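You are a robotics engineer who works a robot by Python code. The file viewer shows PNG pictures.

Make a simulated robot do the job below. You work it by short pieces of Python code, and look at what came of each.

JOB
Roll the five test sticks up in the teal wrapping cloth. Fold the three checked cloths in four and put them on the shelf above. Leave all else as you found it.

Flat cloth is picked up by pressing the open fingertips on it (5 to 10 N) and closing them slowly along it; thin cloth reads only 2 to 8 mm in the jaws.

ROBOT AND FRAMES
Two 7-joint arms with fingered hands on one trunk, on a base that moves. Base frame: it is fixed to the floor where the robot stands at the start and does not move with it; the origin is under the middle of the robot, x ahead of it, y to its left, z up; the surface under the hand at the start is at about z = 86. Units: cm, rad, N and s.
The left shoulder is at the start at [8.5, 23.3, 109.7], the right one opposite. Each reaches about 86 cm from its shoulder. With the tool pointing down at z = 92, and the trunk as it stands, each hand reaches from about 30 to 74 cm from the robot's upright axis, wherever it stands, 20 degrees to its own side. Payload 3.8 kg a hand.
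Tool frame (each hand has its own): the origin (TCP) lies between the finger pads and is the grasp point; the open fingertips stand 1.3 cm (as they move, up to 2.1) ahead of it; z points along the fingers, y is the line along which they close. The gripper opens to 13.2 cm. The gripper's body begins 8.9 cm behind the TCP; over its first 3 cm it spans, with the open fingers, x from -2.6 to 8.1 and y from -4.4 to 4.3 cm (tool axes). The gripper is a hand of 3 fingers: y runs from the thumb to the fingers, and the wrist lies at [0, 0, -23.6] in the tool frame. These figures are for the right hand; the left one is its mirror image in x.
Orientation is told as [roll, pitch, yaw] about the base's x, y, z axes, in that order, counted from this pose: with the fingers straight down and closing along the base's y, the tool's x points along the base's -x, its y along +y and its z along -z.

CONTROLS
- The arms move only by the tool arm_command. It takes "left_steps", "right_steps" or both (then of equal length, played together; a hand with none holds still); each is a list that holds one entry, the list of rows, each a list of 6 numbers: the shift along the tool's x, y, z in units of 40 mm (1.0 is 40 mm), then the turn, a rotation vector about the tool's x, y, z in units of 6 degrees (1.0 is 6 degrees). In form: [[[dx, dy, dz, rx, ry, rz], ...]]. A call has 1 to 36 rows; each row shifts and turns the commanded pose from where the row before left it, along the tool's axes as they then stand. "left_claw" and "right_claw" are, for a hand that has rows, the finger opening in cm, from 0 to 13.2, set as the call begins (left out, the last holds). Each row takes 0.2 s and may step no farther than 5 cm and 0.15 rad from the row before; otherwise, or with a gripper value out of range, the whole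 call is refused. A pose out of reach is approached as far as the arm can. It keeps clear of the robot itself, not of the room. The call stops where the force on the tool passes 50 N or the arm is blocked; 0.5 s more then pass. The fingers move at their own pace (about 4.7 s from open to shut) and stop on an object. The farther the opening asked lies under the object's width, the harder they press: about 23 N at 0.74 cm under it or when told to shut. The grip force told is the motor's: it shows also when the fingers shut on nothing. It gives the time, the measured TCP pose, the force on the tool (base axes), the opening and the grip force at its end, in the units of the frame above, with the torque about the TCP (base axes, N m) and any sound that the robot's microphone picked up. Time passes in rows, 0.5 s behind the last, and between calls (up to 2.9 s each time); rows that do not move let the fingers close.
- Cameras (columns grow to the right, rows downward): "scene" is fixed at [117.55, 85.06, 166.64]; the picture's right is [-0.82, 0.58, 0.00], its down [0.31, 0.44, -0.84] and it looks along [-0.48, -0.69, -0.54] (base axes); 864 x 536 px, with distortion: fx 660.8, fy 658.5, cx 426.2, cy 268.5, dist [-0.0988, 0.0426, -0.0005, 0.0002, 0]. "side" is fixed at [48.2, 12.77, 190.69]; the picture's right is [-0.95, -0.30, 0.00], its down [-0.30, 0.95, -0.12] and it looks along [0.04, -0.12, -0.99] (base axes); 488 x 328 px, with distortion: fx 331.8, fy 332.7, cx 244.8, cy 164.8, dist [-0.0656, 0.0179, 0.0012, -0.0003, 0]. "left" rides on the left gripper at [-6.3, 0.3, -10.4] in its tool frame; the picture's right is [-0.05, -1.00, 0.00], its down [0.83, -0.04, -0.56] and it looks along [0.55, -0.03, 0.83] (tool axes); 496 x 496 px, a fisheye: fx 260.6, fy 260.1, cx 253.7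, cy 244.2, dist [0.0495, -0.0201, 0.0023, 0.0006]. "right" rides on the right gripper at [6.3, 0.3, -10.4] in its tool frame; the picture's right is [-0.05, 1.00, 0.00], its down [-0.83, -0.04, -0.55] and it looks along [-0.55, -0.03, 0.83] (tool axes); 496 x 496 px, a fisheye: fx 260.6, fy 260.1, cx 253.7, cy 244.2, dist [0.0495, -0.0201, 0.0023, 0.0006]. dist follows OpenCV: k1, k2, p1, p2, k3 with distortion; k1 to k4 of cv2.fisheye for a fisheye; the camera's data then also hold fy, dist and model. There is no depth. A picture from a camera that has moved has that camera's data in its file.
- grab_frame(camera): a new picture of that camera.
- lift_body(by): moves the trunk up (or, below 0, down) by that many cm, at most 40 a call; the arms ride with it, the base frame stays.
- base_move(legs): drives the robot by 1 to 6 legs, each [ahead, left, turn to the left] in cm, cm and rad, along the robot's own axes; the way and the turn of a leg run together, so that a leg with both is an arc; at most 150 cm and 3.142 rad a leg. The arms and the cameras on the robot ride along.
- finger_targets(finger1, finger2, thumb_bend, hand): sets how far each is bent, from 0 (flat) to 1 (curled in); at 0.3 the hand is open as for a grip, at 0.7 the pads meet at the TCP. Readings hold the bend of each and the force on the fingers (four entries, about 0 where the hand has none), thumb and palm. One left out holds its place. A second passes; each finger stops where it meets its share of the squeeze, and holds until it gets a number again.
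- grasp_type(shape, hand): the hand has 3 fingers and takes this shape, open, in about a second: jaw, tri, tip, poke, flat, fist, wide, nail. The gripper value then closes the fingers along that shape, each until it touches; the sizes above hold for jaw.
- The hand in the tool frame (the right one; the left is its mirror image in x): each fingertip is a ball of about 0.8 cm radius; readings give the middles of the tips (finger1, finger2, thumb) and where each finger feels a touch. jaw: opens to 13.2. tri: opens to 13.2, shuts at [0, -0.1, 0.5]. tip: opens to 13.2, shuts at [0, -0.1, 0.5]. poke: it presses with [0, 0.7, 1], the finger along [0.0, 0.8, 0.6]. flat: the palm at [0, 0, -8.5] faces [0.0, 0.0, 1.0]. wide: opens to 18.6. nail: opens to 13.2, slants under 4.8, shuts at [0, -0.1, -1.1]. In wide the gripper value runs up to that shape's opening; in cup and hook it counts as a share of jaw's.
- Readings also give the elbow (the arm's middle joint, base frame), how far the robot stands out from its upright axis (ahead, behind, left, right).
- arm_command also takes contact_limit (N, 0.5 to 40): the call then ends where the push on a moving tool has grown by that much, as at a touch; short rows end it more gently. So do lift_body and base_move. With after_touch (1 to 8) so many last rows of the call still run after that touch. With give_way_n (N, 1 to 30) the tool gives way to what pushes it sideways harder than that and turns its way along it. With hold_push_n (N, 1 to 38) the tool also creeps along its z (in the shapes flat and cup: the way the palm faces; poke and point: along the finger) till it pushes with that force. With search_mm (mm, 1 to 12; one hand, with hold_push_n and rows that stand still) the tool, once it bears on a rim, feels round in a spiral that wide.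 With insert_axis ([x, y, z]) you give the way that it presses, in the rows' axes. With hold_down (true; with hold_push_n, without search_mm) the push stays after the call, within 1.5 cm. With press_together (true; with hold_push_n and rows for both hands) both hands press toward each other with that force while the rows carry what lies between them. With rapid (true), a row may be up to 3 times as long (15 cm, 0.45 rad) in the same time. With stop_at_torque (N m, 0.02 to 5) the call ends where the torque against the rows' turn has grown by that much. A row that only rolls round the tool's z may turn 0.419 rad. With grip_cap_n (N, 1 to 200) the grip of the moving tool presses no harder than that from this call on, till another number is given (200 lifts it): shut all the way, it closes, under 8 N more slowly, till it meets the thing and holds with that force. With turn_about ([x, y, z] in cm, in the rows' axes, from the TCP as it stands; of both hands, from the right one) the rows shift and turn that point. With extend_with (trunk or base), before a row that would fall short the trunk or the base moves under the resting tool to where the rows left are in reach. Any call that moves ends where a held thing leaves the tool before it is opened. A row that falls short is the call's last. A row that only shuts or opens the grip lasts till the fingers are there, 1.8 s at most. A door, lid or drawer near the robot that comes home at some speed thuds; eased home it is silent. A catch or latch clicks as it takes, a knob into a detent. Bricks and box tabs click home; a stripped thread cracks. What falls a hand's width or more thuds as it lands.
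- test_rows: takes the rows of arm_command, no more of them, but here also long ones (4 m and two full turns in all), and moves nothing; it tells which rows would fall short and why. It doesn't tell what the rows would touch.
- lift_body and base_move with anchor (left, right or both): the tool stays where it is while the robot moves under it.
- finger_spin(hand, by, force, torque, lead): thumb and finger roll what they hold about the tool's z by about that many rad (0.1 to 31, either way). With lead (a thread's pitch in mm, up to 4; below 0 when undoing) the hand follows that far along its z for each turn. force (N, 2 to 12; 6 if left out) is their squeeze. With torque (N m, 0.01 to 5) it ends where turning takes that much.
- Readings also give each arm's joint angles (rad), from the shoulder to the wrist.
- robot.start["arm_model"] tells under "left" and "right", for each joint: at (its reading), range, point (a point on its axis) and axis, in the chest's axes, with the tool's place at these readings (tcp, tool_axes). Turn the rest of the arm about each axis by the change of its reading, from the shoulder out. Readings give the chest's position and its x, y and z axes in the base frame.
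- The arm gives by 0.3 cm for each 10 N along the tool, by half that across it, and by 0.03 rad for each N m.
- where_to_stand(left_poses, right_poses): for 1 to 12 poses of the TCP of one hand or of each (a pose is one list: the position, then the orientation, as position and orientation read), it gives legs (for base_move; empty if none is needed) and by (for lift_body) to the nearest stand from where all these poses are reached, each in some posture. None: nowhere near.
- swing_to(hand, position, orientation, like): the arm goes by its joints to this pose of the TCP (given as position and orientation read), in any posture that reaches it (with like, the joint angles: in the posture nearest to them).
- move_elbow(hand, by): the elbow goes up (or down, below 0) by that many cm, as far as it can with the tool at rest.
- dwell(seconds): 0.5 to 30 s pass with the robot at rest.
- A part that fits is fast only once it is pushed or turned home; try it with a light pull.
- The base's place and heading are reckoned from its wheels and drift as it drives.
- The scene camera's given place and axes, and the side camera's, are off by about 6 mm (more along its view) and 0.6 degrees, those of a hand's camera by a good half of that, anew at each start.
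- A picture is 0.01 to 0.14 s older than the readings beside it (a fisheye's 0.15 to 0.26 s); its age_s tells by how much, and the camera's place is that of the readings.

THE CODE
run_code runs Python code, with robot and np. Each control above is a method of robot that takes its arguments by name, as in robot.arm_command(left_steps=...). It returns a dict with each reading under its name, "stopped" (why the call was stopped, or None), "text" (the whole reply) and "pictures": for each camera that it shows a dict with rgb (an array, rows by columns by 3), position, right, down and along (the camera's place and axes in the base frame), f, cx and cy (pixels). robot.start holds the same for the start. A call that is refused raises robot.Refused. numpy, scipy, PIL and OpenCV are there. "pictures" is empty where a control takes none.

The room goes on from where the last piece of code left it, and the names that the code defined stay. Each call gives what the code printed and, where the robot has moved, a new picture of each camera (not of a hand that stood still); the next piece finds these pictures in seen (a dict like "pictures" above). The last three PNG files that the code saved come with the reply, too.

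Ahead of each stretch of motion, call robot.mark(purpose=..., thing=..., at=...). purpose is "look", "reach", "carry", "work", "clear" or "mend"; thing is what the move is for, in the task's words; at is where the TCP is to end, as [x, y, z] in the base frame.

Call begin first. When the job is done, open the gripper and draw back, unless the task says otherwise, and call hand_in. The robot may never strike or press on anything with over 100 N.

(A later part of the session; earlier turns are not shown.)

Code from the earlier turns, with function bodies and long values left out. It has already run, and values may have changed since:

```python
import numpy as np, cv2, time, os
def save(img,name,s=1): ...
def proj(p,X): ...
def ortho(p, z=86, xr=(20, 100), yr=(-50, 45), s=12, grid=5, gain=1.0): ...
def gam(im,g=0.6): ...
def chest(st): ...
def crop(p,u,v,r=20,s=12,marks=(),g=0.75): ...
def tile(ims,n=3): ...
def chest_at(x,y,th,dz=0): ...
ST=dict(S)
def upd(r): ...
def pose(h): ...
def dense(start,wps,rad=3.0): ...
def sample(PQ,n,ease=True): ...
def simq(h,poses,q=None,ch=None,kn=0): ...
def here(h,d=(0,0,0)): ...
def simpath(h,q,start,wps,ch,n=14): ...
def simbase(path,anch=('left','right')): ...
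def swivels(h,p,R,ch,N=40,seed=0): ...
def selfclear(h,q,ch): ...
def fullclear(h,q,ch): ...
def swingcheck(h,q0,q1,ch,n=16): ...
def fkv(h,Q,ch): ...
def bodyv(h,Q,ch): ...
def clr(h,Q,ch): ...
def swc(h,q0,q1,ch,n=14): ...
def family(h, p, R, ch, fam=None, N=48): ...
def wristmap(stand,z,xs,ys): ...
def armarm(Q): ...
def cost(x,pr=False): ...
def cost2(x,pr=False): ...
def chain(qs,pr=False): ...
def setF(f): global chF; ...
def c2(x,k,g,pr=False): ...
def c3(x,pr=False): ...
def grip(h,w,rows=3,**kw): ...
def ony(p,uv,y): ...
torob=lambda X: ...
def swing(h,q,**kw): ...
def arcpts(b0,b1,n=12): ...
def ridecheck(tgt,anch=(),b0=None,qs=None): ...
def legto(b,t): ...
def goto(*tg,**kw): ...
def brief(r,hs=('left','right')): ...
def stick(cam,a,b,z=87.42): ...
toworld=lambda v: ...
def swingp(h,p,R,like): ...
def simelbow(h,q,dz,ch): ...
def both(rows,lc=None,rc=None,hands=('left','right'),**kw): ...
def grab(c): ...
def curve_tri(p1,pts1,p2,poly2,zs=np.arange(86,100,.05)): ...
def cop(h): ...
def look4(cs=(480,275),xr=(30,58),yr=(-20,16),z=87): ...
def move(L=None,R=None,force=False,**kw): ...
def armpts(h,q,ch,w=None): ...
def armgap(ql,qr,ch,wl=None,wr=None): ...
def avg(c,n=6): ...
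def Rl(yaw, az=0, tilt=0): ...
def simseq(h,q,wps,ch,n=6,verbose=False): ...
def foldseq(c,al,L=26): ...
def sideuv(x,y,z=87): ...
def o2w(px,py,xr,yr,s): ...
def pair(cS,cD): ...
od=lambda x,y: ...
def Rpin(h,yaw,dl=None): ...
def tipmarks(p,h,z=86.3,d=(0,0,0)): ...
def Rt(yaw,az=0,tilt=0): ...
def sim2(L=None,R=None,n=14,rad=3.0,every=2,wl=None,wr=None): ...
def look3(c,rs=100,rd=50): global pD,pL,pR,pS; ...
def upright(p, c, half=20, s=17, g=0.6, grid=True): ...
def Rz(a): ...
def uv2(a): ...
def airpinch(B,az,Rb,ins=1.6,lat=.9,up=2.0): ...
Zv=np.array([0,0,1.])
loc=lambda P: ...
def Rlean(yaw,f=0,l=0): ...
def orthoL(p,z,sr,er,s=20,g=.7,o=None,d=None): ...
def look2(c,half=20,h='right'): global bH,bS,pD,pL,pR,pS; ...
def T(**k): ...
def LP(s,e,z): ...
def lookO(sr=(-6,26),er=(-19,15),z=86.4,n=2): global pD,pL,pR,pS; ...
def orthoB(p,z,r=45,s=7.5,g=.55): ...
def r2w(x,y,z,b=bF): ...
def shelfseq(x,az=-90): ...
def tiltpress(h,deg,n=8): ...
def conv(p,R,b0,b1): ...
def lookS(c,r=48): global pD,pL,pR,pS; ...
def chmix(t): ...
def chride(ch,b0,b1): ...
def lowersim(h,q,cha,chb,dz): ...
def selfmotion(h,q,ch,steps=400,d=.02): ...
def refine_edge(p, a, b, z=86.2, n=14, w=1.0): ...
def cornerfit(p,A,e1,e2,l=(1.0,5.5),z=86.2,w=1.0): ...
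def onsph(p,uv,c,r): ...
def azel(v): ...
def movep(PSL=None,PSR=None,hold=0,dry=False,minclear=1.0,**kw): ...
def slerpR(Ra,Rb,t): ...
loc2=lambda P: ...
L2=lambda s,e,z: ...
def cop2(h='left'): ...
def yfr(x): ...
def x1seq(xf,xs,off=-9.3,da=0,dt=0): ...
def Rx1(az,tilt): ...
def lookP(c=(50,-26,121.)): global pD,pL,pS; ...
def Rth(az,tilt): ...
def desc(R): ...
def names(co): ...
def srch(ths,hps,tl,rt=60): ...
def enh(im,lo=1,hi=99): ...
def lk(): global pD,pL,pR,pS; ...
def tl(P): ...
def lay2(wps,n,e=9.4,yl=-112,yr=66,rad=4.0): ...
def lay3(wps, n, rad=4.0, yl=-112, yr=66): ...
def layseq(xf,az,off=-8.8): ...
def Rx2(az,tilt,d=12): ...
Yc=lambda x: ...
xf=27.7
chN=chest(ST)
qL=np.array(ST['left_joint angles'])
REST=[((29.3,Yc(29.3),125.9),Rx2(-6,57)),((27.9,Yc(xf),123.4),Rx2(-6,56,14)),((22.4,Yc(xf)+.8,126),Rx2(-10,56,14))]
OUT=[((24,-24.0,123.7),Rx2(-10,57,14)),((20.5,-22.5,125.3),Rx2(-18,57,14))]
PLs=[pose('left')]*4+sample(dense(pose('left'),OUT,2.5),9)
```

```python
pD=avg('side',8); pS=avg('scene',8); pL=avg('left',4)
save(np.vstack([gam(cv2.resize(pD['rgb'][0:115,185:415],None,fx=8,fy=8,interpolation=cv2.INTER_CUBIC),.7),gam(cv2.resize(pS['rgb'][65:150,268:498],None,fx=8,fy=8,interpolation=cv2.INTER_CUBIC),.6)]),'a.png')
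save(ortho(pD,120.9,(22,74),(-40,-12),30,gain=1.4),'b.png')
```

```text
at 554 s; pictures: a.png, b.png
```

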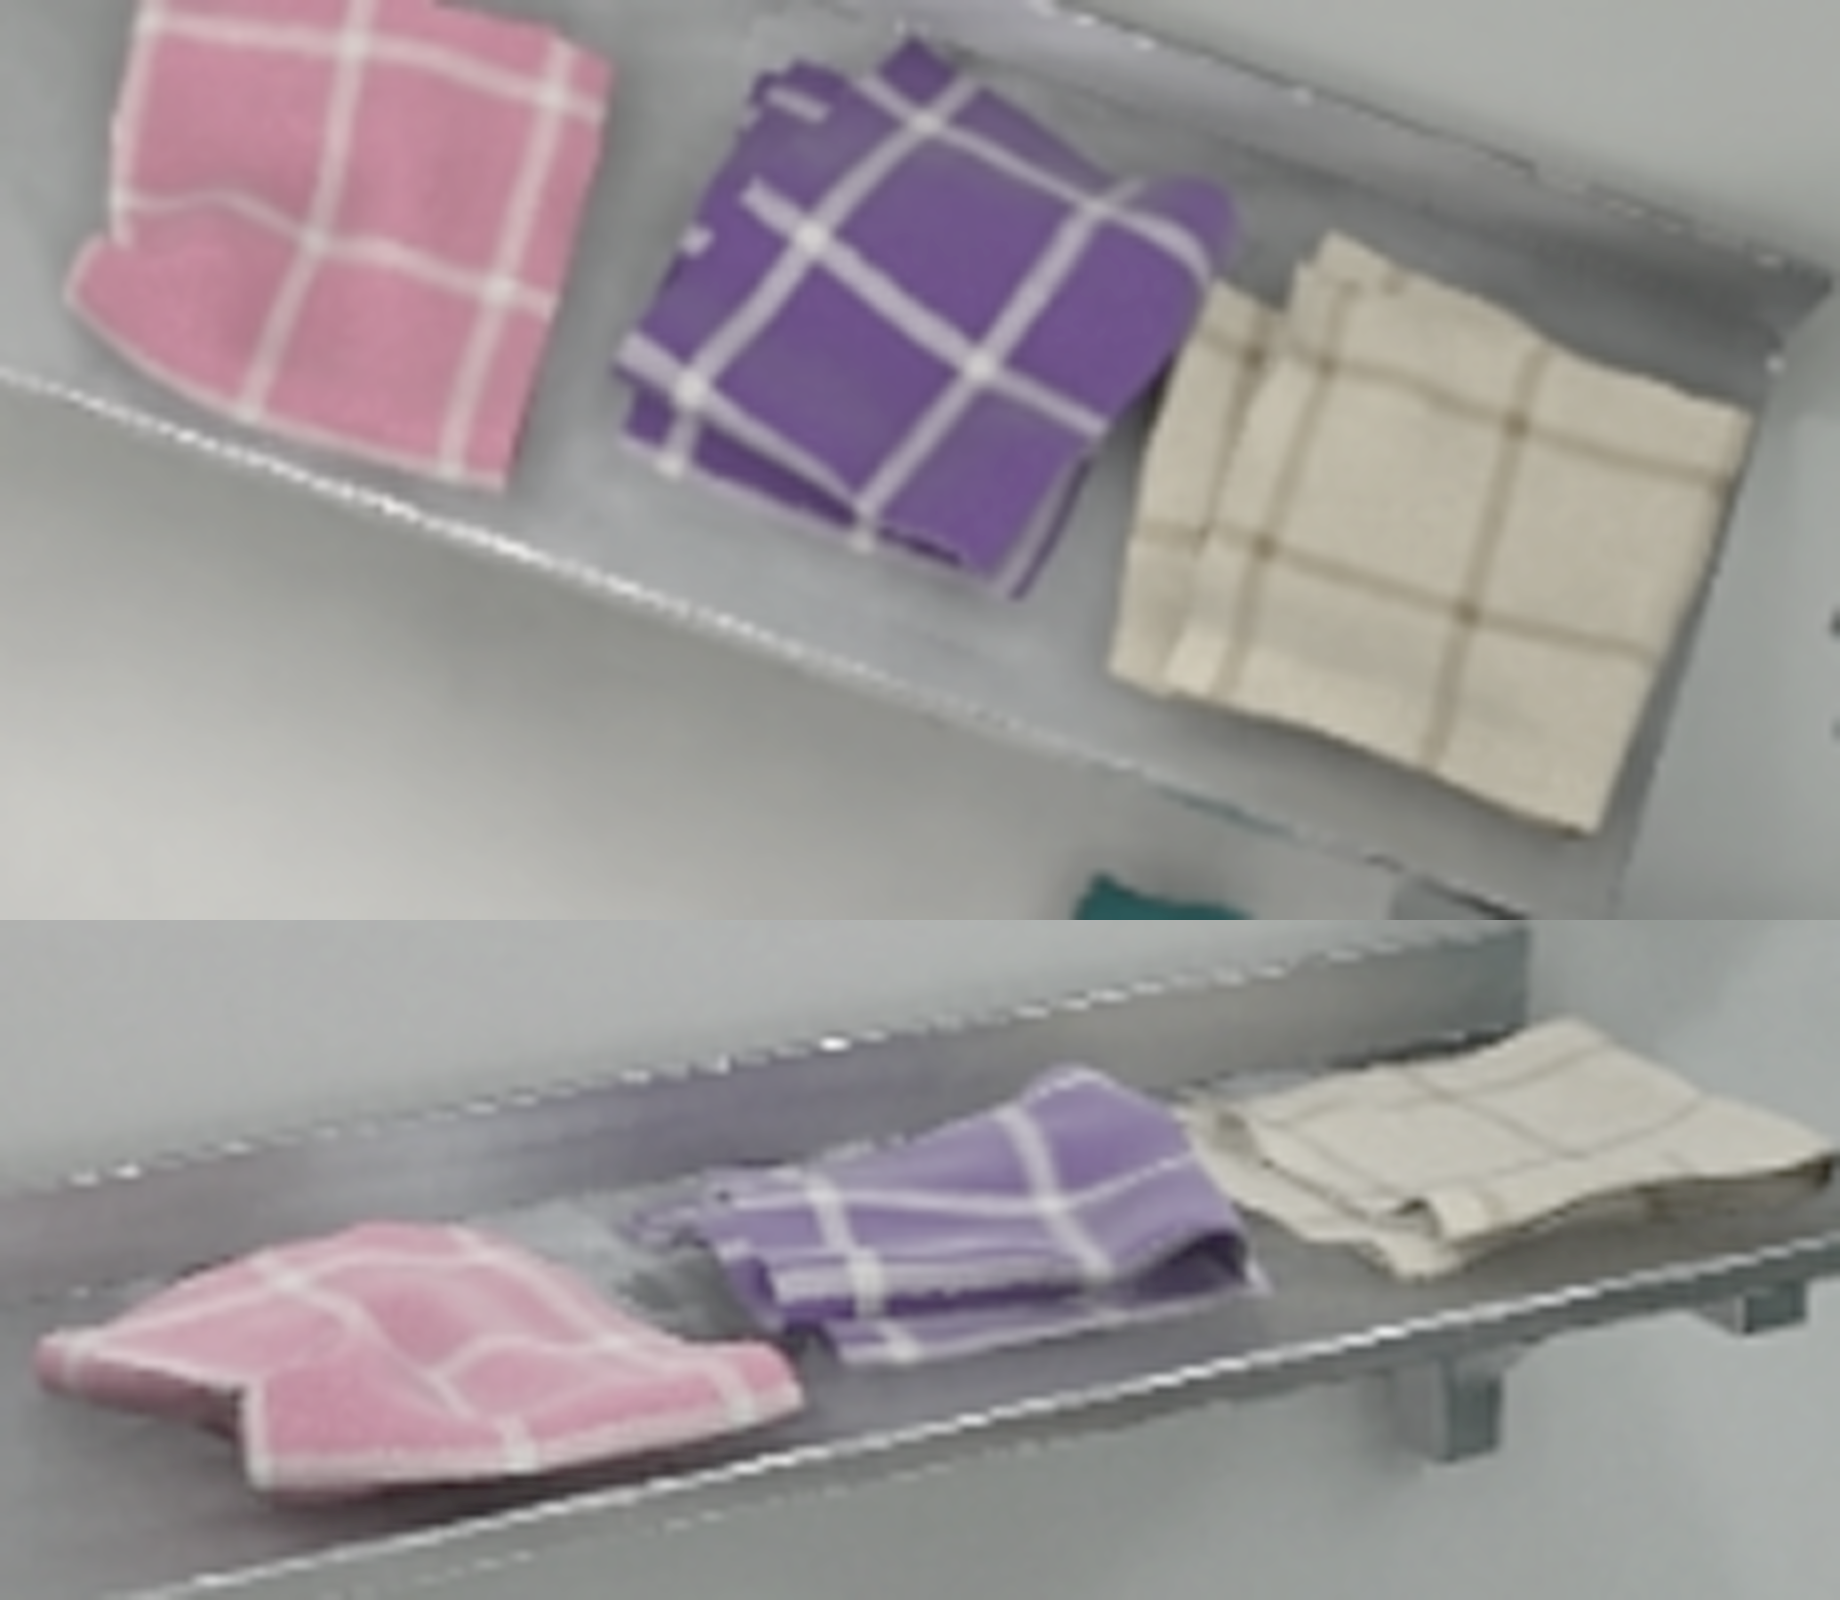

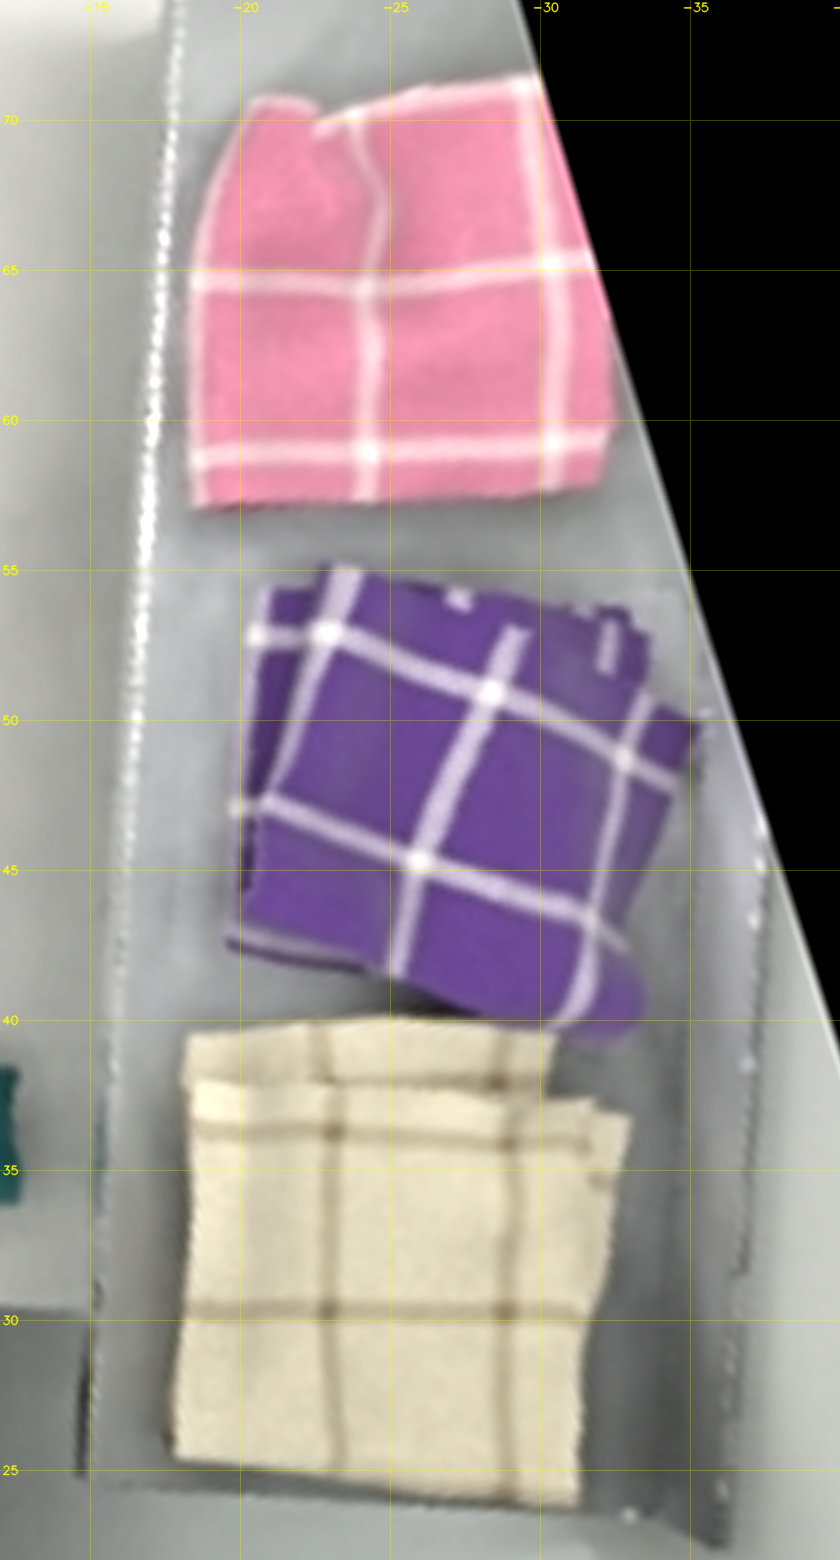

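```python
def sD(x,y): return (185+(x+.5)/8-.5,(y+.5)/8-.5)
def sS(x,y): return (268+(x+.5)/8-.5,65+(y-920+.5)/8-.5)
pairs={'pink x1':((355,45),(283,1280)),'pink x2':((555,98),(478,1250)),'pink x3':((318,240),(420,1378)),'pink x4':((498,290),(615,1345)),'pink ripple':((125,205),(245,1385)),'pink crease L':((72,285),(262,1475)),'pink crease R':((503,485),(798,1400)),'pink crease mid':((252,410),(520,1445)),
'pur x1':((810,237),(828,1195)),'pur x2':((980,367),(1048,1207)),'pur x3':((1098,208),(1008,1118)),'pur x4':((690,388),(868,1275)),'pur x5':((866,512),(1092,1275)),'pur loop':((1180,235),(1070,1075)),'pur low front':((672,462),(905,1355)),'pur crease front':((1015,595),(1268,1288)),'pur top back corner':((912,38),(705,1168)),'pur low back':((775,72),(625,1215)),'pur top front corner':((618,360),(775,1295)),'pur low front corner':((622,440),(845,1360)),
'bei x':((1468,612),(1555,1150)),'bei top front':((1170,680),(1450,1230)),'bei low front':((1112,668),(1415,1278)),'bei crease front':((1597,830),(1833,1160)),'bei crease back':((1752,412),(1575,1020))}
for k,(d,s) in pairs.items():
    P,e=T(D=sD(*d),S=sS(*s)); print(k,P.round(1),'h %.1f'%(P[2]-119.7),e[0])
```

```text
pink x1 [ 64.9 -29.8 122. ] h 2.2 0.05
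pink x2 [ 59.2 -30.3 121.4] h 1.7 0.2
pink x3 [ 64.3 -24.1 121.1] h 1.4 0.02
pink x4 [ 59.  -24.3 120.7] h 1.0 0.04
pink ripple [ 69.4 -22.8 122.4] h 2.7 0.09
pink crease L [ 70.3 -20.6 121.2] h 1.5 0.23
pink crease R [ 57.1 -18.7 120.7] h 1.0 0.03
pink crease mid [ 64.5 -18.6 121.2] h 1.5 0.02
pur x1 [ 50.8 -27.7 122. ] h 2.3 0.05
pur x2 [ 45.3 -25.9 121.1] h 1.4 0.04
pur x3 [ 43.3 -31.1 121.8] h 2.1 0.08
pur x4 [ 52.8 -22.4 121.8] h 2.1 0.02
pur x5 [ 47.3 -20.8 121.2] h 1.5 0.11
pur loop [ 41.2 -30.7 122.6] h 2.8 0.24
pur low front [ 52.8 -20.9 120.2] h 0.5 0.05
pur crease front [ 42.5 -20.  120.1] h 0.4 0.02
pur top back corner [ 49.8 -35.7 120.3] h 0.6 0.01
pur low back [ 53.4 -33.5 120.3] h 0.6 0.08
pur top front corner [ 55.1 -22.9 121.6] h 1.9 0.1
pur low front corner [ 54.4 -21.1 120.4] h 0.6 0.02
bei x [ 30.4 -23.4 120.6] h 0.9 0.31
bei top front [ 37.9 -18.5 121.2] h 1.5 0.09
bei low front [ 39.2 -18.6 120.2] h 0.5 0.17
bei crease front [ 25.5 -18.  121. ] h 1.2 0.16
bei crease back [ 23.9 -31.2 121.1] h 1.4 0.06
at 554 s; pictures: none, as the robot has not moved
```

```python
def Rpoke(pt=32,be=12,azw=-93.1):
    p=np.sin(np.radians(pt))*uv2(azw)-np.cos(np.radians(pt))*Zv; ex=uv2(azw+90)
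    z=np.cos(np.radians(be))*p+np.sin(np.radians(be))*ex; y=-np.cos(np.radians(be))*ex+np.sin(np.radians(be))*p
    return np.c_[np.cross(y,z),y,z]
bN=ST['robot x, y, heading']; chN=chest(ST); qL=np.array(ST['left_joint angles']); qR=np.array(ST['right_joint angles'])
for SQ in[(-2,20.3,-1.16),(-6,20.3,-1.17)]:
  for pt_,be in[(32,12),(36,15)]:
    RP=Rpoke(pt_,be); print(SQ,pt_,be,desc(RP))
    hov=conv((47,-27,130),RP,SQ,bN); print(hov[0].round(1))
    o1=simseq('left',qL,[hov],chN,verbose=True)
    ridecheck(SQ,qs={'left':o1[-1][3],'right':qR})
    simseq('left',o1[-1][3],[((49,-32.5,124),RP),((49.1,-33.8,120.9),RP),((52.8,-33.9,120.9),RP),((52,-28,128),RP)],chest_at(*SQ),verbose=True)
```

```text
(-2, 20.3, -1.16) 32 12 (90, -71, 34)
[ 22.4 -28.8 130. ]
   l [ 22.4 -28.8 130. ] ((7.8, 'wall', 'hand'), 0.0, np.float64(0.04)) [ 2.64  1.11 -1.34  0.98 -1.5   1.72  1.64] [ 20.   6. 130.]
  left [3.1 3.3 3.6 3.8 4.  4.3 4.5 4.8 5.  5.3 5.5 5.8 6.1] [ 46.9 -27.4 129.5] [ 2.64  1.11 -1.34  0.98 -1.5   1.72  1.64]
  right [4.6 4.7 4.8 4.8 4.9 5.  5.1 5.2 5.3 5.4 5.5 5.6 5.7] [ -2.9 -14.4 108.7] [ 2.36  1.54 -1.03  2.34 -0.88  1.54  1.06]
   l [ 49.  -32.5 124. ] ((5.5, 'wall', 'hand'), 0.0, np.float64(0.33)) [ 2.52  1.06 -1.36  0.92 -1.53  1.58  1.6 ] [ 44.   5. 127.]
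   l [ 49.1 -33.8 120.9] ((4.2, 'wall', 'hand'), 0.0, np.float64(0.46)) [ 2.46  1.07 -1.37  0.99 -1.53  1.52  1.64] [ 45.   5. 126.]
   l [ 52.8 -33.9 120.9] ((4.2, 'wall', 'hand'), 0.0, np.float64(0.49)) [ 2.45  1.06 -1.37  0.84 -1.53  1.51  1.51] [ 45.   4. 125.]
   l [ 52 -28 128] ((6.2, 'wall', 'hand'), 0.0, np.float64(0.33)) [ 2.59  1.12 -1.35  0.87 -1.52  1.67  1.5 ] [ 45.   7. 129.]
(-2, 20.3, -1.16) 36 15 (92, -69, 39)
[ 22.4 -28.8 130. ]
   l [ 22.4 -28.8 130. ] ((8.4, 'wall', 'hand'), 0.0, np.float64(0.05)) [ 2.63  1.17 -1.34  1.13 -1.54  1.66  1.73] [ 22.   8. 129.]
  left [2.9 3.1 3.4 3.6 3.8 4.1 4.3 4.6 4.8 5.1 5.3 5.6 5.9] [ 46.9 -27.4 129.5] [ 2.63  1.17 -1.34  1.13 -1.54  1.66  1.73]
  right [4.6 4.7 4.8 4.8 4.9 5.  5.1 5.2 5.3 5.4 5.5 5.6 5.7] [ -2.9 -14.4 108.7] [ 2.36  1.54 -1.03  2.34 -0.88  1.54  1.06]
   l [ 49.  -32.5 124. ] ((6.1, 'wall', 'hand'), 0.0, np.float64(0.38)) [ 2.51  1.13 -1.36  1.08 -1.57  1.51  1.71] [ 46.   6. 127.]
   l [ 49.1 -33.8 120.9] ((4.0, 'shelf', 'cam'), 0.0, np.float64(0.49)) [ 2.45  1.14 -1.37  1.14 -1.59  1.45  1.75] [ 46.   6. 125.]
   l [ 52.8 -33.9 120.9] ((4.0, 'shelf', 'cam'), 0.0, np.float64(0.52)) [ 2.43  1.14 -1.37  1.02 -1.58  1.43  1.63] [ 46.   6. 125.]
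   l [ 52 -28 128] ((6.3, 'shelf', 'cam'), 0.0, np.float64(0.39)) [ 2.58  1.2  -1.35  1.04 -1.55  1.6   1.61] [ 46.   9. 128.]
(-6, 20.3, -1.17) 32 12 (90, -71, 34)
[ 26.9 -28.3 130. ]
   l [ 26.9 -28.3 130. ] ((8.4, 'wall', 'hand'), 0.0, np.float64(0.04)) [ 2.63  1.12 -1.36  0.86 -1.52  1.71  1.51] [ 21.   6. 130.]
  left [3.7 3.9 4.1 4.3 4.5 4.6 4.8 5.  5.2 5.4 5.6 5.8 6. ] [ 46.9 -27.4 129.5] [ 2.63  1.12 -1.36  0.86 -1.52  1.71  1.51]
  right [4.6 4.7 4.8 4.9 5.  5.1 5.2 5.3 5.4 5.5 5.6 5.7 5.8] [ -7.2 -14.4 108.7] [ 2.36  1.54 -1.03  2.34 -0.88  1.54  1.06]
   l [ 49.  -32.5 124. ] ((5.5, 'wall', 'hand'), 0.0, np.float64(0.34)) [ 2.51  1.06 -1.37  0.78 -1.53  1.57  1.46] [ 40.   4. 127.]
   l [ 49.1 -33.8 120.9] ((4.2, 'wall', 'hand'), 0.0, np.float64(0.46)) [ 2.45  1.08 -1.37  0.85 -1.52  1.51  1.5 ] [ 41.   4. 125.]
   l [ 52.8 -33.9 120.9] ((4.2, 'wall', 'hand'), 0.0, np.float64(0.5)) [ 2.45  1.03 -1.38  0.64 -1.52  1.51  1.34] [ 40.   3. 125.]
   l [ 52 -28 128] ((6.2, 'wall', 'hand'), 0.0, np.float64(0.34)) [ 2.59  1.1  -1.37  0.68 -1.53  1.67  1.34] [ 40.   6. 129.]
(-6, 20.3, -1.17) 36 15 (92, -69, 39)
[ 26.9 -28.3 130. ]
   l [ 26.9 -28.3 130. ] ((9.0, 'wall', 'hand'), 0.0, np.float64(0.05)) [ 2.62  1.2  -1.36  1.03 -1.55  1.64  1.62] [ 22.   8. 129.]
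  left [3.5 3.7 3.9 4.1 4.3 4.4 4.6 4.8 5.  5.2 5.4 5.6 5.8] [ 46.9 -27.4 129.5] [ 2.62  1.2  -1.36  1.03 -1.55  1.64  1.62]
  right [4.6 4.7 4.8 4.9 5.  5.1 5.2 5.3 5.4 5.5 5.6 5.7 5.8] [ -7.2 -14.4 108.7] [ 2.36  1.54 -1.03  2.34 -0.88  1.54  1.06]
   l [ 49.  -32.5 124. ] ((6.1, 'wall', 'hand'), 0.0, np.float64(0.39)) [ 2.5   1.14 -1.38  0.97 -1.56  1.49  1.59] [ 42.   6. 126.]
   l [ 49.1 -33.8 120.9] ((4.0, 'shelf', 'cam'), 0.0, np.float64(0.5)) [ 2.44  1.16 -1.38  1.03 -1.57  1.43  1.62] [ 43.   6. 125.]
   l [ 52.8 -33.9 120.9] ((4.0, 'shelf', 'cam'), 0.0, np.float64(0.54)) [ 2.42  1.13 -1.38  0.87 -1.56  1.42  1.49] [ 42.   5. 125.]
   l [ 52 -28 128] ((6.3, 'shelf', 'cam'), 0.0, np.float64(0.39)) [ 2.57  1.2  -1.37  0.9  -1.55  1.59  1.47] [ 42.   9. 128.]
at 554 s; pictures: none, as the robot has not moved
```

```python
SQ=(-3,20.3,-1.165); RP=Rpoke(33,12)
hov=conv((47.5,-25,130.5),RP,SQ,bN); print(hov[0].round(1))
o1=simseq('left',qL,[hov],chN,verbose=True); ridecheck(SQ,qs={'left':o1[-1][3],'right':qR})
robot.mark(purpose="mend",thing="purple checked cloth (square its top half)",at=[47.5,-25,130.5])
move(L=[hov],n=10,hold=1)
r=upd(robot.grasp_type(shape='poke',hand='left')); print(ST['left_fingertips'],ST['left_bend'],ST['left_grip_width'])
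pL=avg('left',3); pS=avg('scene',3); pD=avg('side',3); c=pose('left')[0][None]
save(tile([gam(pL['rgb'],.7),crop(pS,*(proj(pS,c)[0]+[0,-10]),r=49,s=5,g=.6),crop(pD,*proj(pD,c)[0],r=49,s=5,g=.8)],3),'a.png')
```

```text
[ 24.2 -26.6 130.5]
   l [ 24.2 -26.6 130.5] ((10.2, 'wall', 'hand'), 0.0, np.float64(0.04)) [ 2.65  1.19 -1.34  1.05 -1.49  1.73  1.63] [ 22.   8. 130.]
  left [5.4 5.6 5.8 6.  6.2 6.4 6.7 6.9 7.1 7.4 7.6 7.6 7.6] [ 47.4 -25.4 130. ] [ 2.65  1.19 -1.34  1.05 -1.49  1.73  1.63]
  right [4.6 4.7 4.8 4.9 5.  5.1 5.2 5.3 5.4 5.5 5.6 5.7 5.8] [ -4.1 -14.4 108.7] [ 2.36  1.54 -1.03  2.34 -0.88  1.54  1.06]
t 556.2 stopped: None
  left [ 24.19 -26.6  130.43] [-11.7  32.7  85.8] F [-0.4, -0.8, 0.1] w 2.07 gf 0.1 elb [ 22.   8. 130.] q [ 2.64  1.18 -1.31  1.03 -1.51  1.74  1.63] (10.1, 'wall', 'hand')
[[-1.21, 1.59, -1.94], [1.23, 1.61, -1.92], [-0.03, 2.61, -1.67]] [0.72, 0.73, 1.0] 0.0
at 558 s; pictures: scene, left, side, a.png
```

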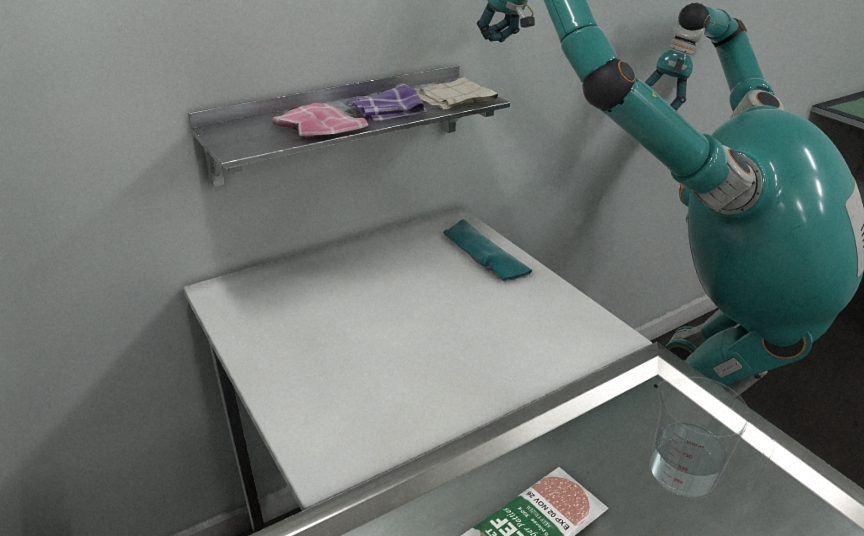

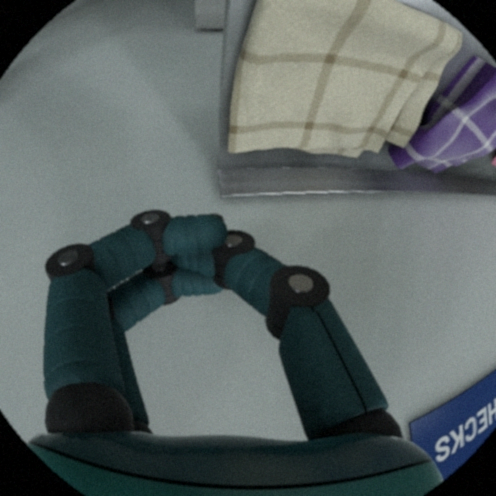

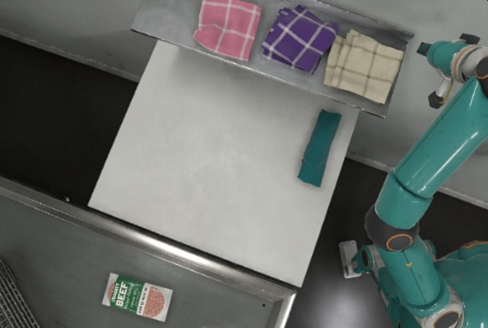

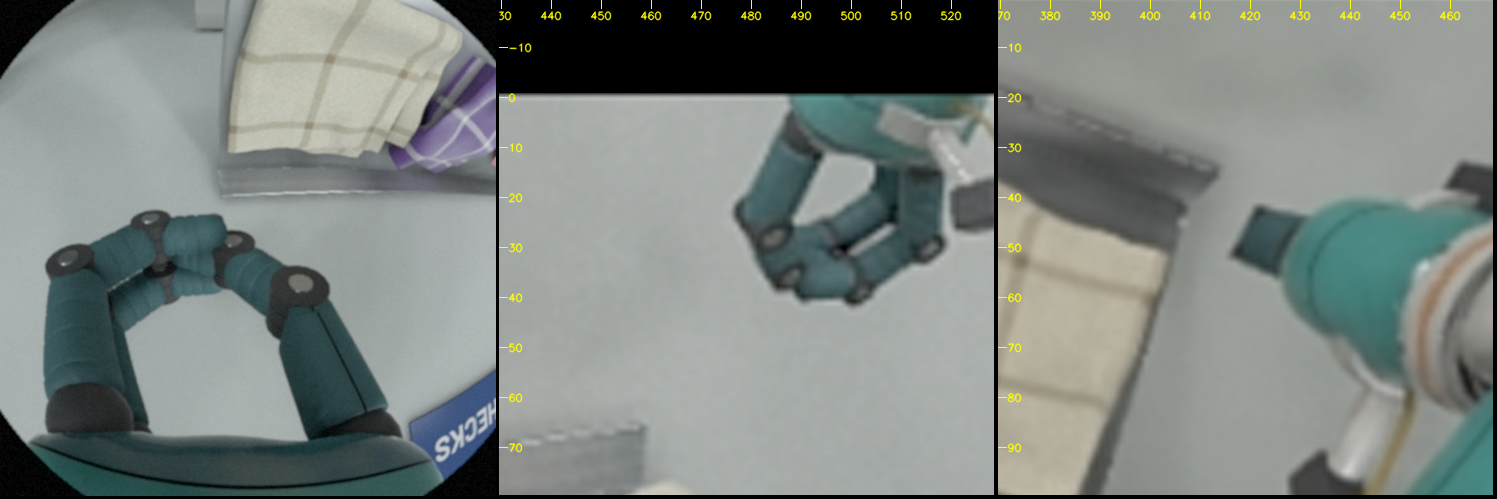

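```python
print(r['text'][:1500])
pL=avg('left',3); pS=avg('scene',3); pD=avg('side',3); c=pose('left')[0][None]
save(tile([gam(pL['rgb'],.7),crop(pS,*(proj(pS,c)[0]+[0,-10]),r=49,s=5,g=.6),crop(pD,*proj(pD,c)[0],r=49,s=5,g=.8)],3),'a.png')
```

```text
time: 557.8
left_position: [24.19, -26.59, 130.43]
left_orientation: [-0.206, 0.571, 1.497]
left_force: [-0.4, -0.7, 0.1]
left_ft_torque: [0.09, -0.06, 0.06]
left_grip_width: 0.0
left_grip_force: 0.1
left_shape: poke
left_bend: [0.72, 0.73, 1.0]
left_finger forces: [0.0, 0.1, 0.0, 0.1, 0.0, 0.1]
left_fingertips: [[-1.21, 1.59, -1.94], [1.23, 1.61, -1.92], [-0.03, 2.61, -1.67]]
left_joint angles: [2.635, 1.178, -1.314, 1.035, -1.506, 1.742, 1.628]
left_elbow: [21.71, 7.98, 129.5]
right_position: [-27.1, -14.76, 109.03]
right_orientation: [-0.225, -0.164, 0.824]
right_force: [0.2, 0.0, 0.0]
right_ft_torque: [0.01, 0.02, 0.0]
right_grip_width: 2.4
right_grip_force: 0.1
right_shape: jaw
right_bend: [0.63, 0.62, 0.63]
right_finger forces: [0.0, 0.0, 0.0, 0.0, 0.1, 0.0]
right_fingertips: [[1.21, 2.04, 0.51], [-1.19, 1.98, 0.49], [-0.04, -2.13, 0.49]]
right_joint angles: [2.363, 1.539, -1.026, 2.344, -0.88, 1.538, 1.056]
right_elbow: [-61.4, -20.41, 123.2]
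trunk travel left (down, up): [-38.4, 9.7]
robot x, y, heading: [-25.43, 19.69, -1.184]
stands out: [62.0, 28.0, 46.0, 55.0]
chest position: [-23.95, 16.27, 108.42]
chest axes: [[0.3421, -0.8333, -0.4342], [0.9251, 0.3798, 0.0], [0.1649, -0.4017, 0.9008]]
stops so far: 1
at 558 s; pictures: a.png
```

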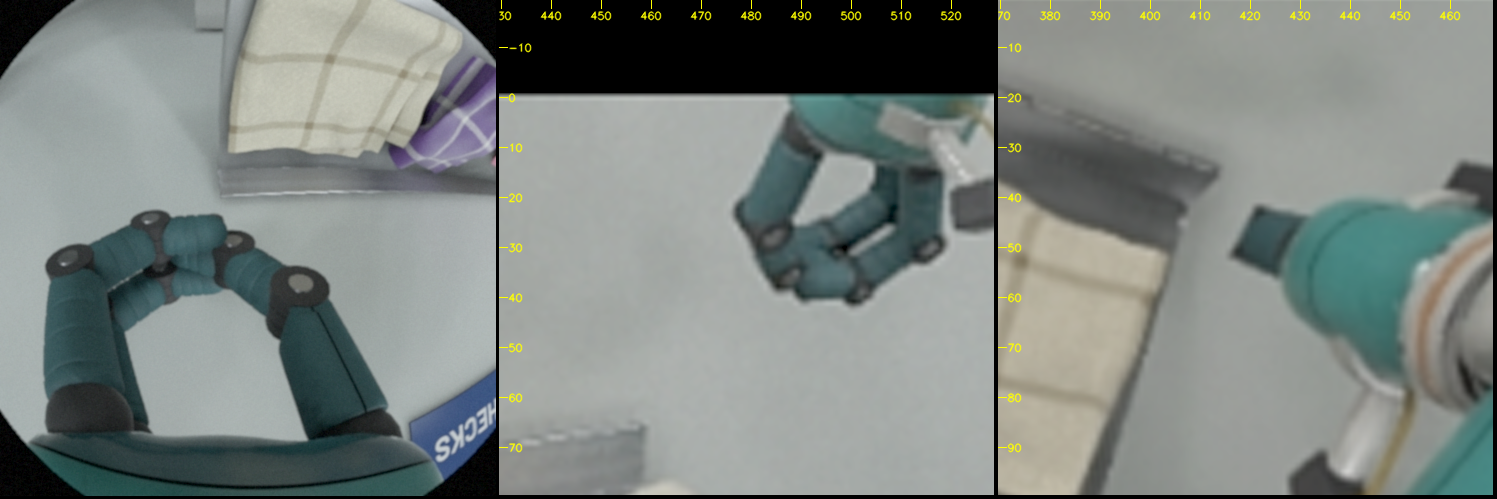

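```python
r=upd(robot.finger_targets(finger1=0.45,hand='left')); print(ST['left_fingertips'],ST['left_bend'],ST['left_grip_width'],ST['left_finger forces'])
pL=avg('left',3); pS=avg('scene',3); pD=avg('side',3); c=pose('left')[0][None]
save(tile([gam(pL['rgb'],.7),crop(pS,*(proj(pS,c)[0]+[0,-10]),r=49,s=5,g=.6),crop(pD,*proj(pD,c)[0],r=49,s=5,g=.8)],3),'a.png')
```

```text
[[-1.23, 1.66, -1.27], [1.22, 1.5, -1.8], [0.03, 2.43, -1.53]] [0.71, 0.73, 1.0] 0.0 [0.0, 0.1, 0.0, 0.0, 0.0, 0.0]
at 559 s; pictures: scene, side, a.png
```

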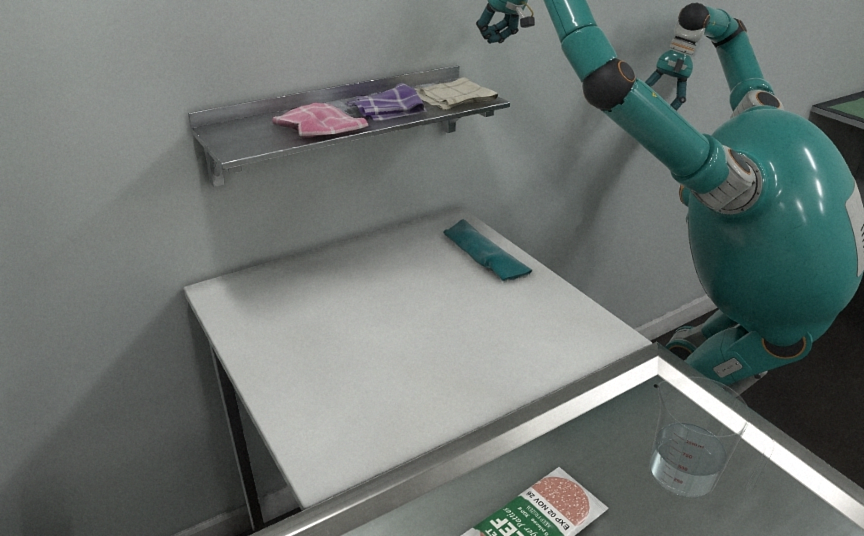

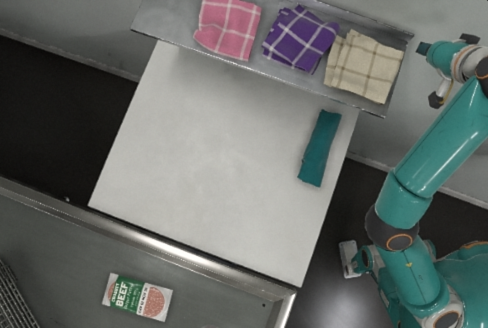

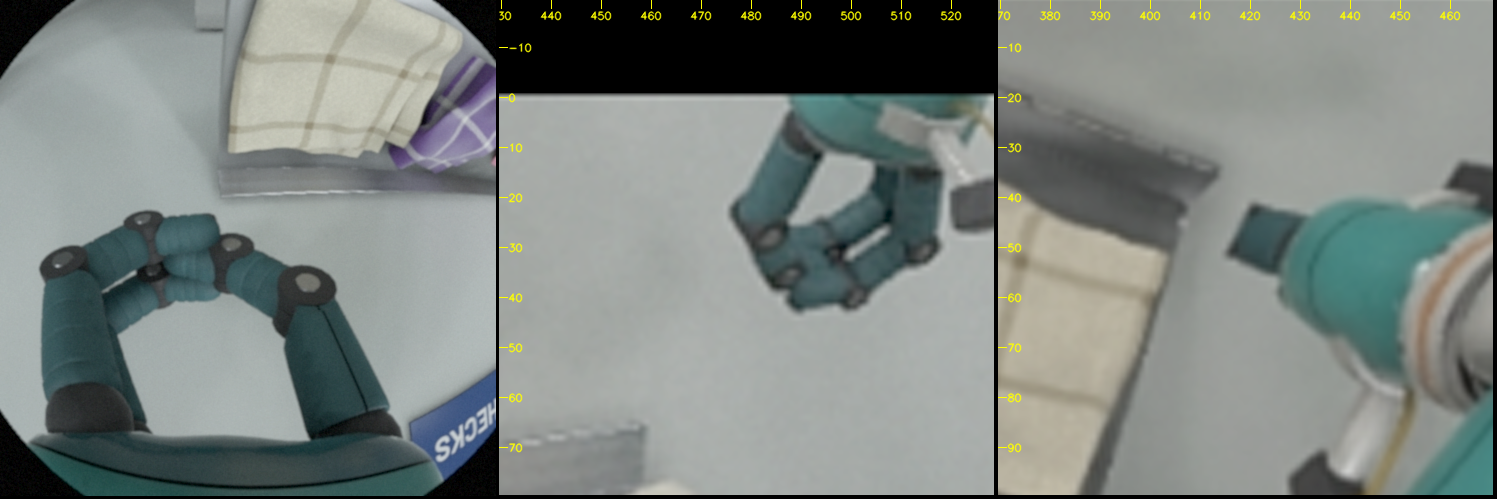

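```python
r=upd(robot.grasp_type(shape='jaw',hand='left')); print(ST['left_fingertips'],ST['left_bend'],ST['left_grip_width'],ST['left_finger forces'],ST['time'])
pL=avg('left',3); pS=avg('scene',3); pD=avg('side',3); c=pose('left')[0][None]
save(tile([gam(pL['rgb'],.7),crop(pS,*(proj(pS,c)[0]+[0,-10]),r=49,s=5,g=.6),crop(pD,*proj(pD,c)[0],r=49,s=5,g=.8)],3),'a.png')
```

```text
[[-1.25, 7.29, 0.61], [1.22, 7.07, 0.6], [-0.09, -7.27, 0.61]] [0.3, 0.32, 0.29] 13.12 [0.1, 0.0, 0.0, 0.0, 0.0, 0.1] 560.0
at 560 s; pictures: scene, left, side, a.png
```

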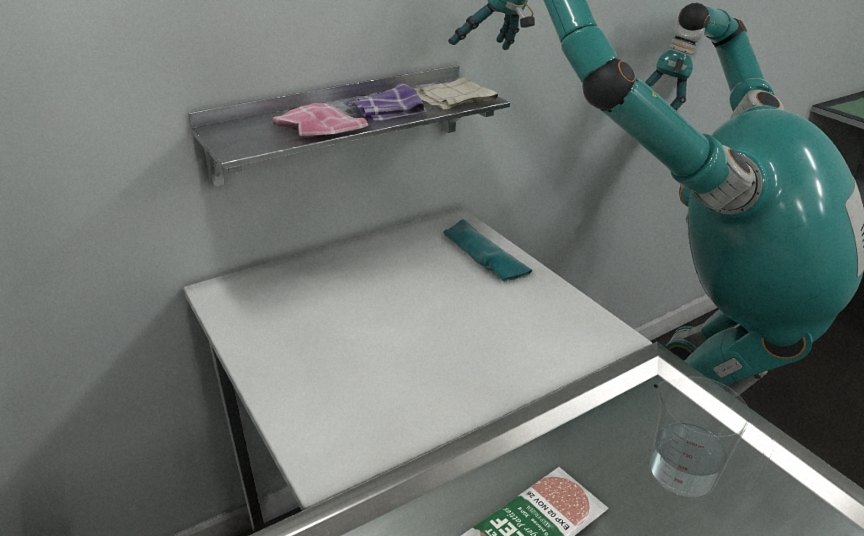

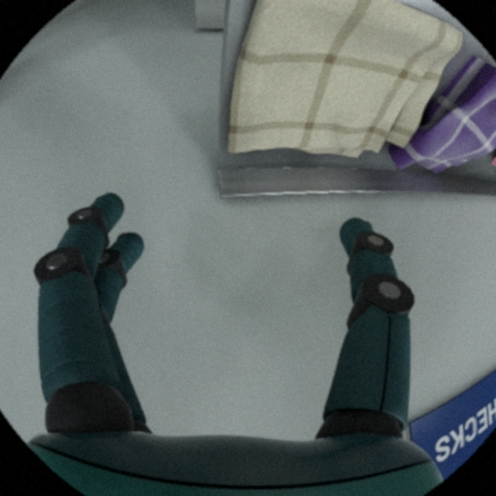

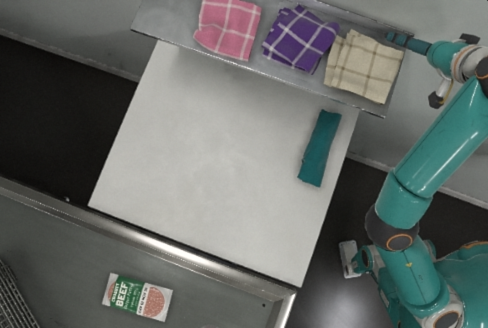

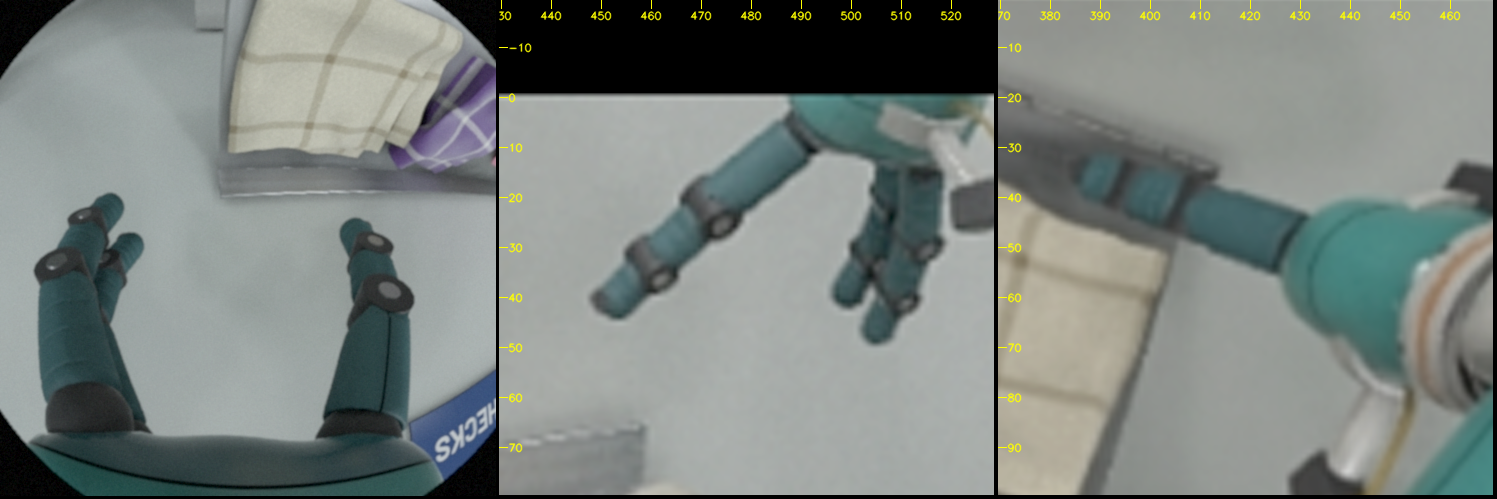

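```python
TH=np.array([-0.05,-7.35,0.55])
def thp(P,R): return (np.array(P,float)-R@TH,R)
bN=ST['robot x, y, heading']; chN=chest(ST); qL=np.array(ST['left_joint angles']); qR=np.array(ST['right_joint angles'])
for SQ in[(-1,20.3,-1.15)]:
  for pt_,be in[(40,-24),(44,-22)]:
    RP=Rpoke(pt_,be); print(SQ,pt_,be,desc(RP))
    hov=conv(*thp((48,-27,127.5),RP),SQ,bN); print(hov[0].round(1))
    o1=simseq('left',qL,[hov],chN,verbose=True)
    ridecheck(SQ,qs={'left':o1[-1][3],'right':qR})
    simseq('left',o1[-1][3],[thp(P,RP) for P in[(49,-32.5,123),(49.1,-33.8,120.9),(52.8,-33.9,120.9),(52,-28,127)]],chest_at(*SQ),verbose=True)
    p_,R_=thp((49.1,-33.8,120.9),RP)
    for nm,v in[('f1',(-1.2,7.3,.6)),('f2',(1.2,7.3,.6)),('cam',(-6.3,.3,-10.4)),('wrist',(0,0,-23.6))]: print('   ',nm,(p_+R_@v).round(1))
```

```text
(-1, 20.3, -1.15) 40 -24 (78, -128, 46)
[ 15.7 -26.5 130.2]
   l [ 15.7 -26.5 130.2] ((10.3, 'wall', 'hand'), 0.0, np.float64(0.27)) [ 2.44  1.23 -1.07  1.   -1.01  1.65  1.57] [ 24.   8. 126.]
  left [3.8 4.1 4.4 4.7 4.9 5.2 5.5 5.8 6.2 6.3 6.3 6.3 6.3] [ 41.6 -24.9 129.7] [ 2.44  1.23 -1.07  1.   -1.01  1.65  1.57]
  right [4.6 4.7 4.7 4.7 4.8 4.8 4.9 5.  5.1 5.1 5.2 5.3 5.4] [ -1.5 -14.4 108.7] [ 2.36  1.54 -1.03  2.34 -0.88  1.54  1.06]
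   l [ 42.6 -29.9 125.7] ((7.6, 'shelf', 'cam'), 0.0, np.float64(0.39)) [ 2.36  1.14 -1.1   0.9  -1.04  1.58  1.46] [ 48.   7. 124.]
   l [ 42.7 -31.2 123.6] ((5.5, 'shelf', 'cam'), 0.0, np.float64(0.45)) [ 2.32  1.14 -1.1   0.91 -1.04  1.54  1.45] [ 49.   6. 123.]
   l [ 46.4 -31.3 123.6] ((5.5, 'shelf', 'cam'), 0.0, np.float64(0.39)) [ 2.34  1.09 -1.11  0.7  -1.05  1.62  1.3 ] [ 47.   5. 123.]
   l [ 45.6 -25.4 129.7] ((7.6, 'shelf', 'cam'), 0.0, np.float64(0.28)) [ 2.46  1.18 -1.09  0.79 -1.04  1.73  1.41] [ 48.   8. 126.]
    f1 [ 36.  -28.4 124.7]
    f2 [ 35.9 -30.2 126.2]
    cam [ 47.3 -20.5 126.9]
    wrist [ 53.1 -17.9 140.1]
(-1, 20.3, -1.15) 44 -22 (78, -123, 48)
[ 15.5 -26.4 129.9]
   l [ 15.5 -26.4 129.9] ((10.5, 'wall', 'hand'), 0.0, np.float64(0.29)) [ 2.4   1.3  -1.07  1.15 -1.02  1.54  1.59] [ 26.   9. 125.]
  left [3.9 4.2 4.5 4.8 5.  5.3 5.6 5.9 6.2 6.2 6.2 6.2 6.2] [ 41.4 -24.8 129.4] [ 2.4   1.3  -1.07  1.15 -1.02  1.54  1.59]
  right [4.6 4.7 4.7 4.7 4.8 4.8 4.9 5.  5.1 5.1 5.2 5.3 5.4] [ -1.5 -14.4 108.7] [ 2.36  1.54 -1.03  2.34 -0.88  1.54  1.06]
   l [ 42.5 -29.9 125.4] ((6.6, 'shelf', 'cam'), 0.0, np.float64(0.51)) [ 2.33  1.22 -1.09  1.06 -1.05  1.46  1.5 ] [ 50.   9. 123.]
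   l [ 42.6 -31.2 123.3] ((4.5, 'shelf', 'cam'), 0.0, np.float64(0.57)) [ 2.28  1.21 -1.1   1.07 -1.05  1.42  1.49] [ 50.   8. 122.]
   l [ 46.3 -31.3 123.3] ((4.5, 'shelf', 'cam'), 0.0, np.float64(0.52)) [ 2.29  1.19 -1.1   0.91 -1.04  1.49  1.36] [ 50.   7. 122.]
   l [ 45.5 -25.4 129.4] ((6.5, 'shelf', 'cam'), 0.0, np.float64(0.4)) [ 2.41  1.27 -1.08  0.97 -1.03  1.61  1.46] [ 50.  10. 125.]
    f1 [ 35.8 -28.5 124. ]
    f2 [ 35.7 -30.2 125.7]
    cam [ 46.8 -20.1 125.9]
    wrist [ 52.3 -16.5 139. ]
at 560 s; pictures: none, as the robot has not moved
```

```python
SQ=(-1,20.3,-1.15); RP=Rpoke(42,-23)
hov=conv(*thp((47.5,-26.5,127.5),RP),SQ,bN)
robot.mark(purpose="mend",thing="purple checked cloth (square its top half)",at=thp((47.5,-26.5,127.5),RP)[0].round(1).tolist())
move(L=[hov],n=8)
goto(SQ)
pL=avg('left',4); pS=avg('scene',3); pD=avg('side',3)
save(tile([crop(pL,300,170,r=170,s=2,g=.6),crop(pS,385,85,r=68,s=5,g=.6),crop(pD,300,50,r=68,s=5,g=.8),ortho(pL,120.3,(36,60),(-40,-16),28,gain=1.6)],2),'a.png')
```

```text
t 562.1 stopped: None
  left [ 15.09 -25.88 130.1 ] [23.2 42.2 85.1] F [-0.2, -0.7, 0.3] w 13.12 gf 0.0 elb [ 25.   9. 126.] q [ 2.44  1.29 -1.1   1.12 -0.99  1.58  1.6 ] (11.3, 'wall', 'hand')
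base [-0.83  20.97  -1.147] chest [0.53, 16.88, 108.4]
t 564.8 stopped: None
  left [ 40.93 -24.01 130.13] [23.1 42.1 86.9] F [0.2, -0.9, 0.5] w 13.12 gf 0.1 elb [ 50.  12. 126.] q [ 2.44  1.29 -1.1   1.12 -0.99  1.58  1.6 ] (12.4, 'shelf', 'cam')
  right [ -1.58 -14.25 109.04] [-12.9  -9.4  49. ] F [-0.2, -0.5, 0.1] w 2.4 gf 0.1 elb [-36. -21. 123.] q [ 2.36  1.54 -1.03  2.34 -0.88  1.54  1.06] (5.6, 'wall', 'upper')
at 565 s; pictures: scene, right, left, side, a.png
```

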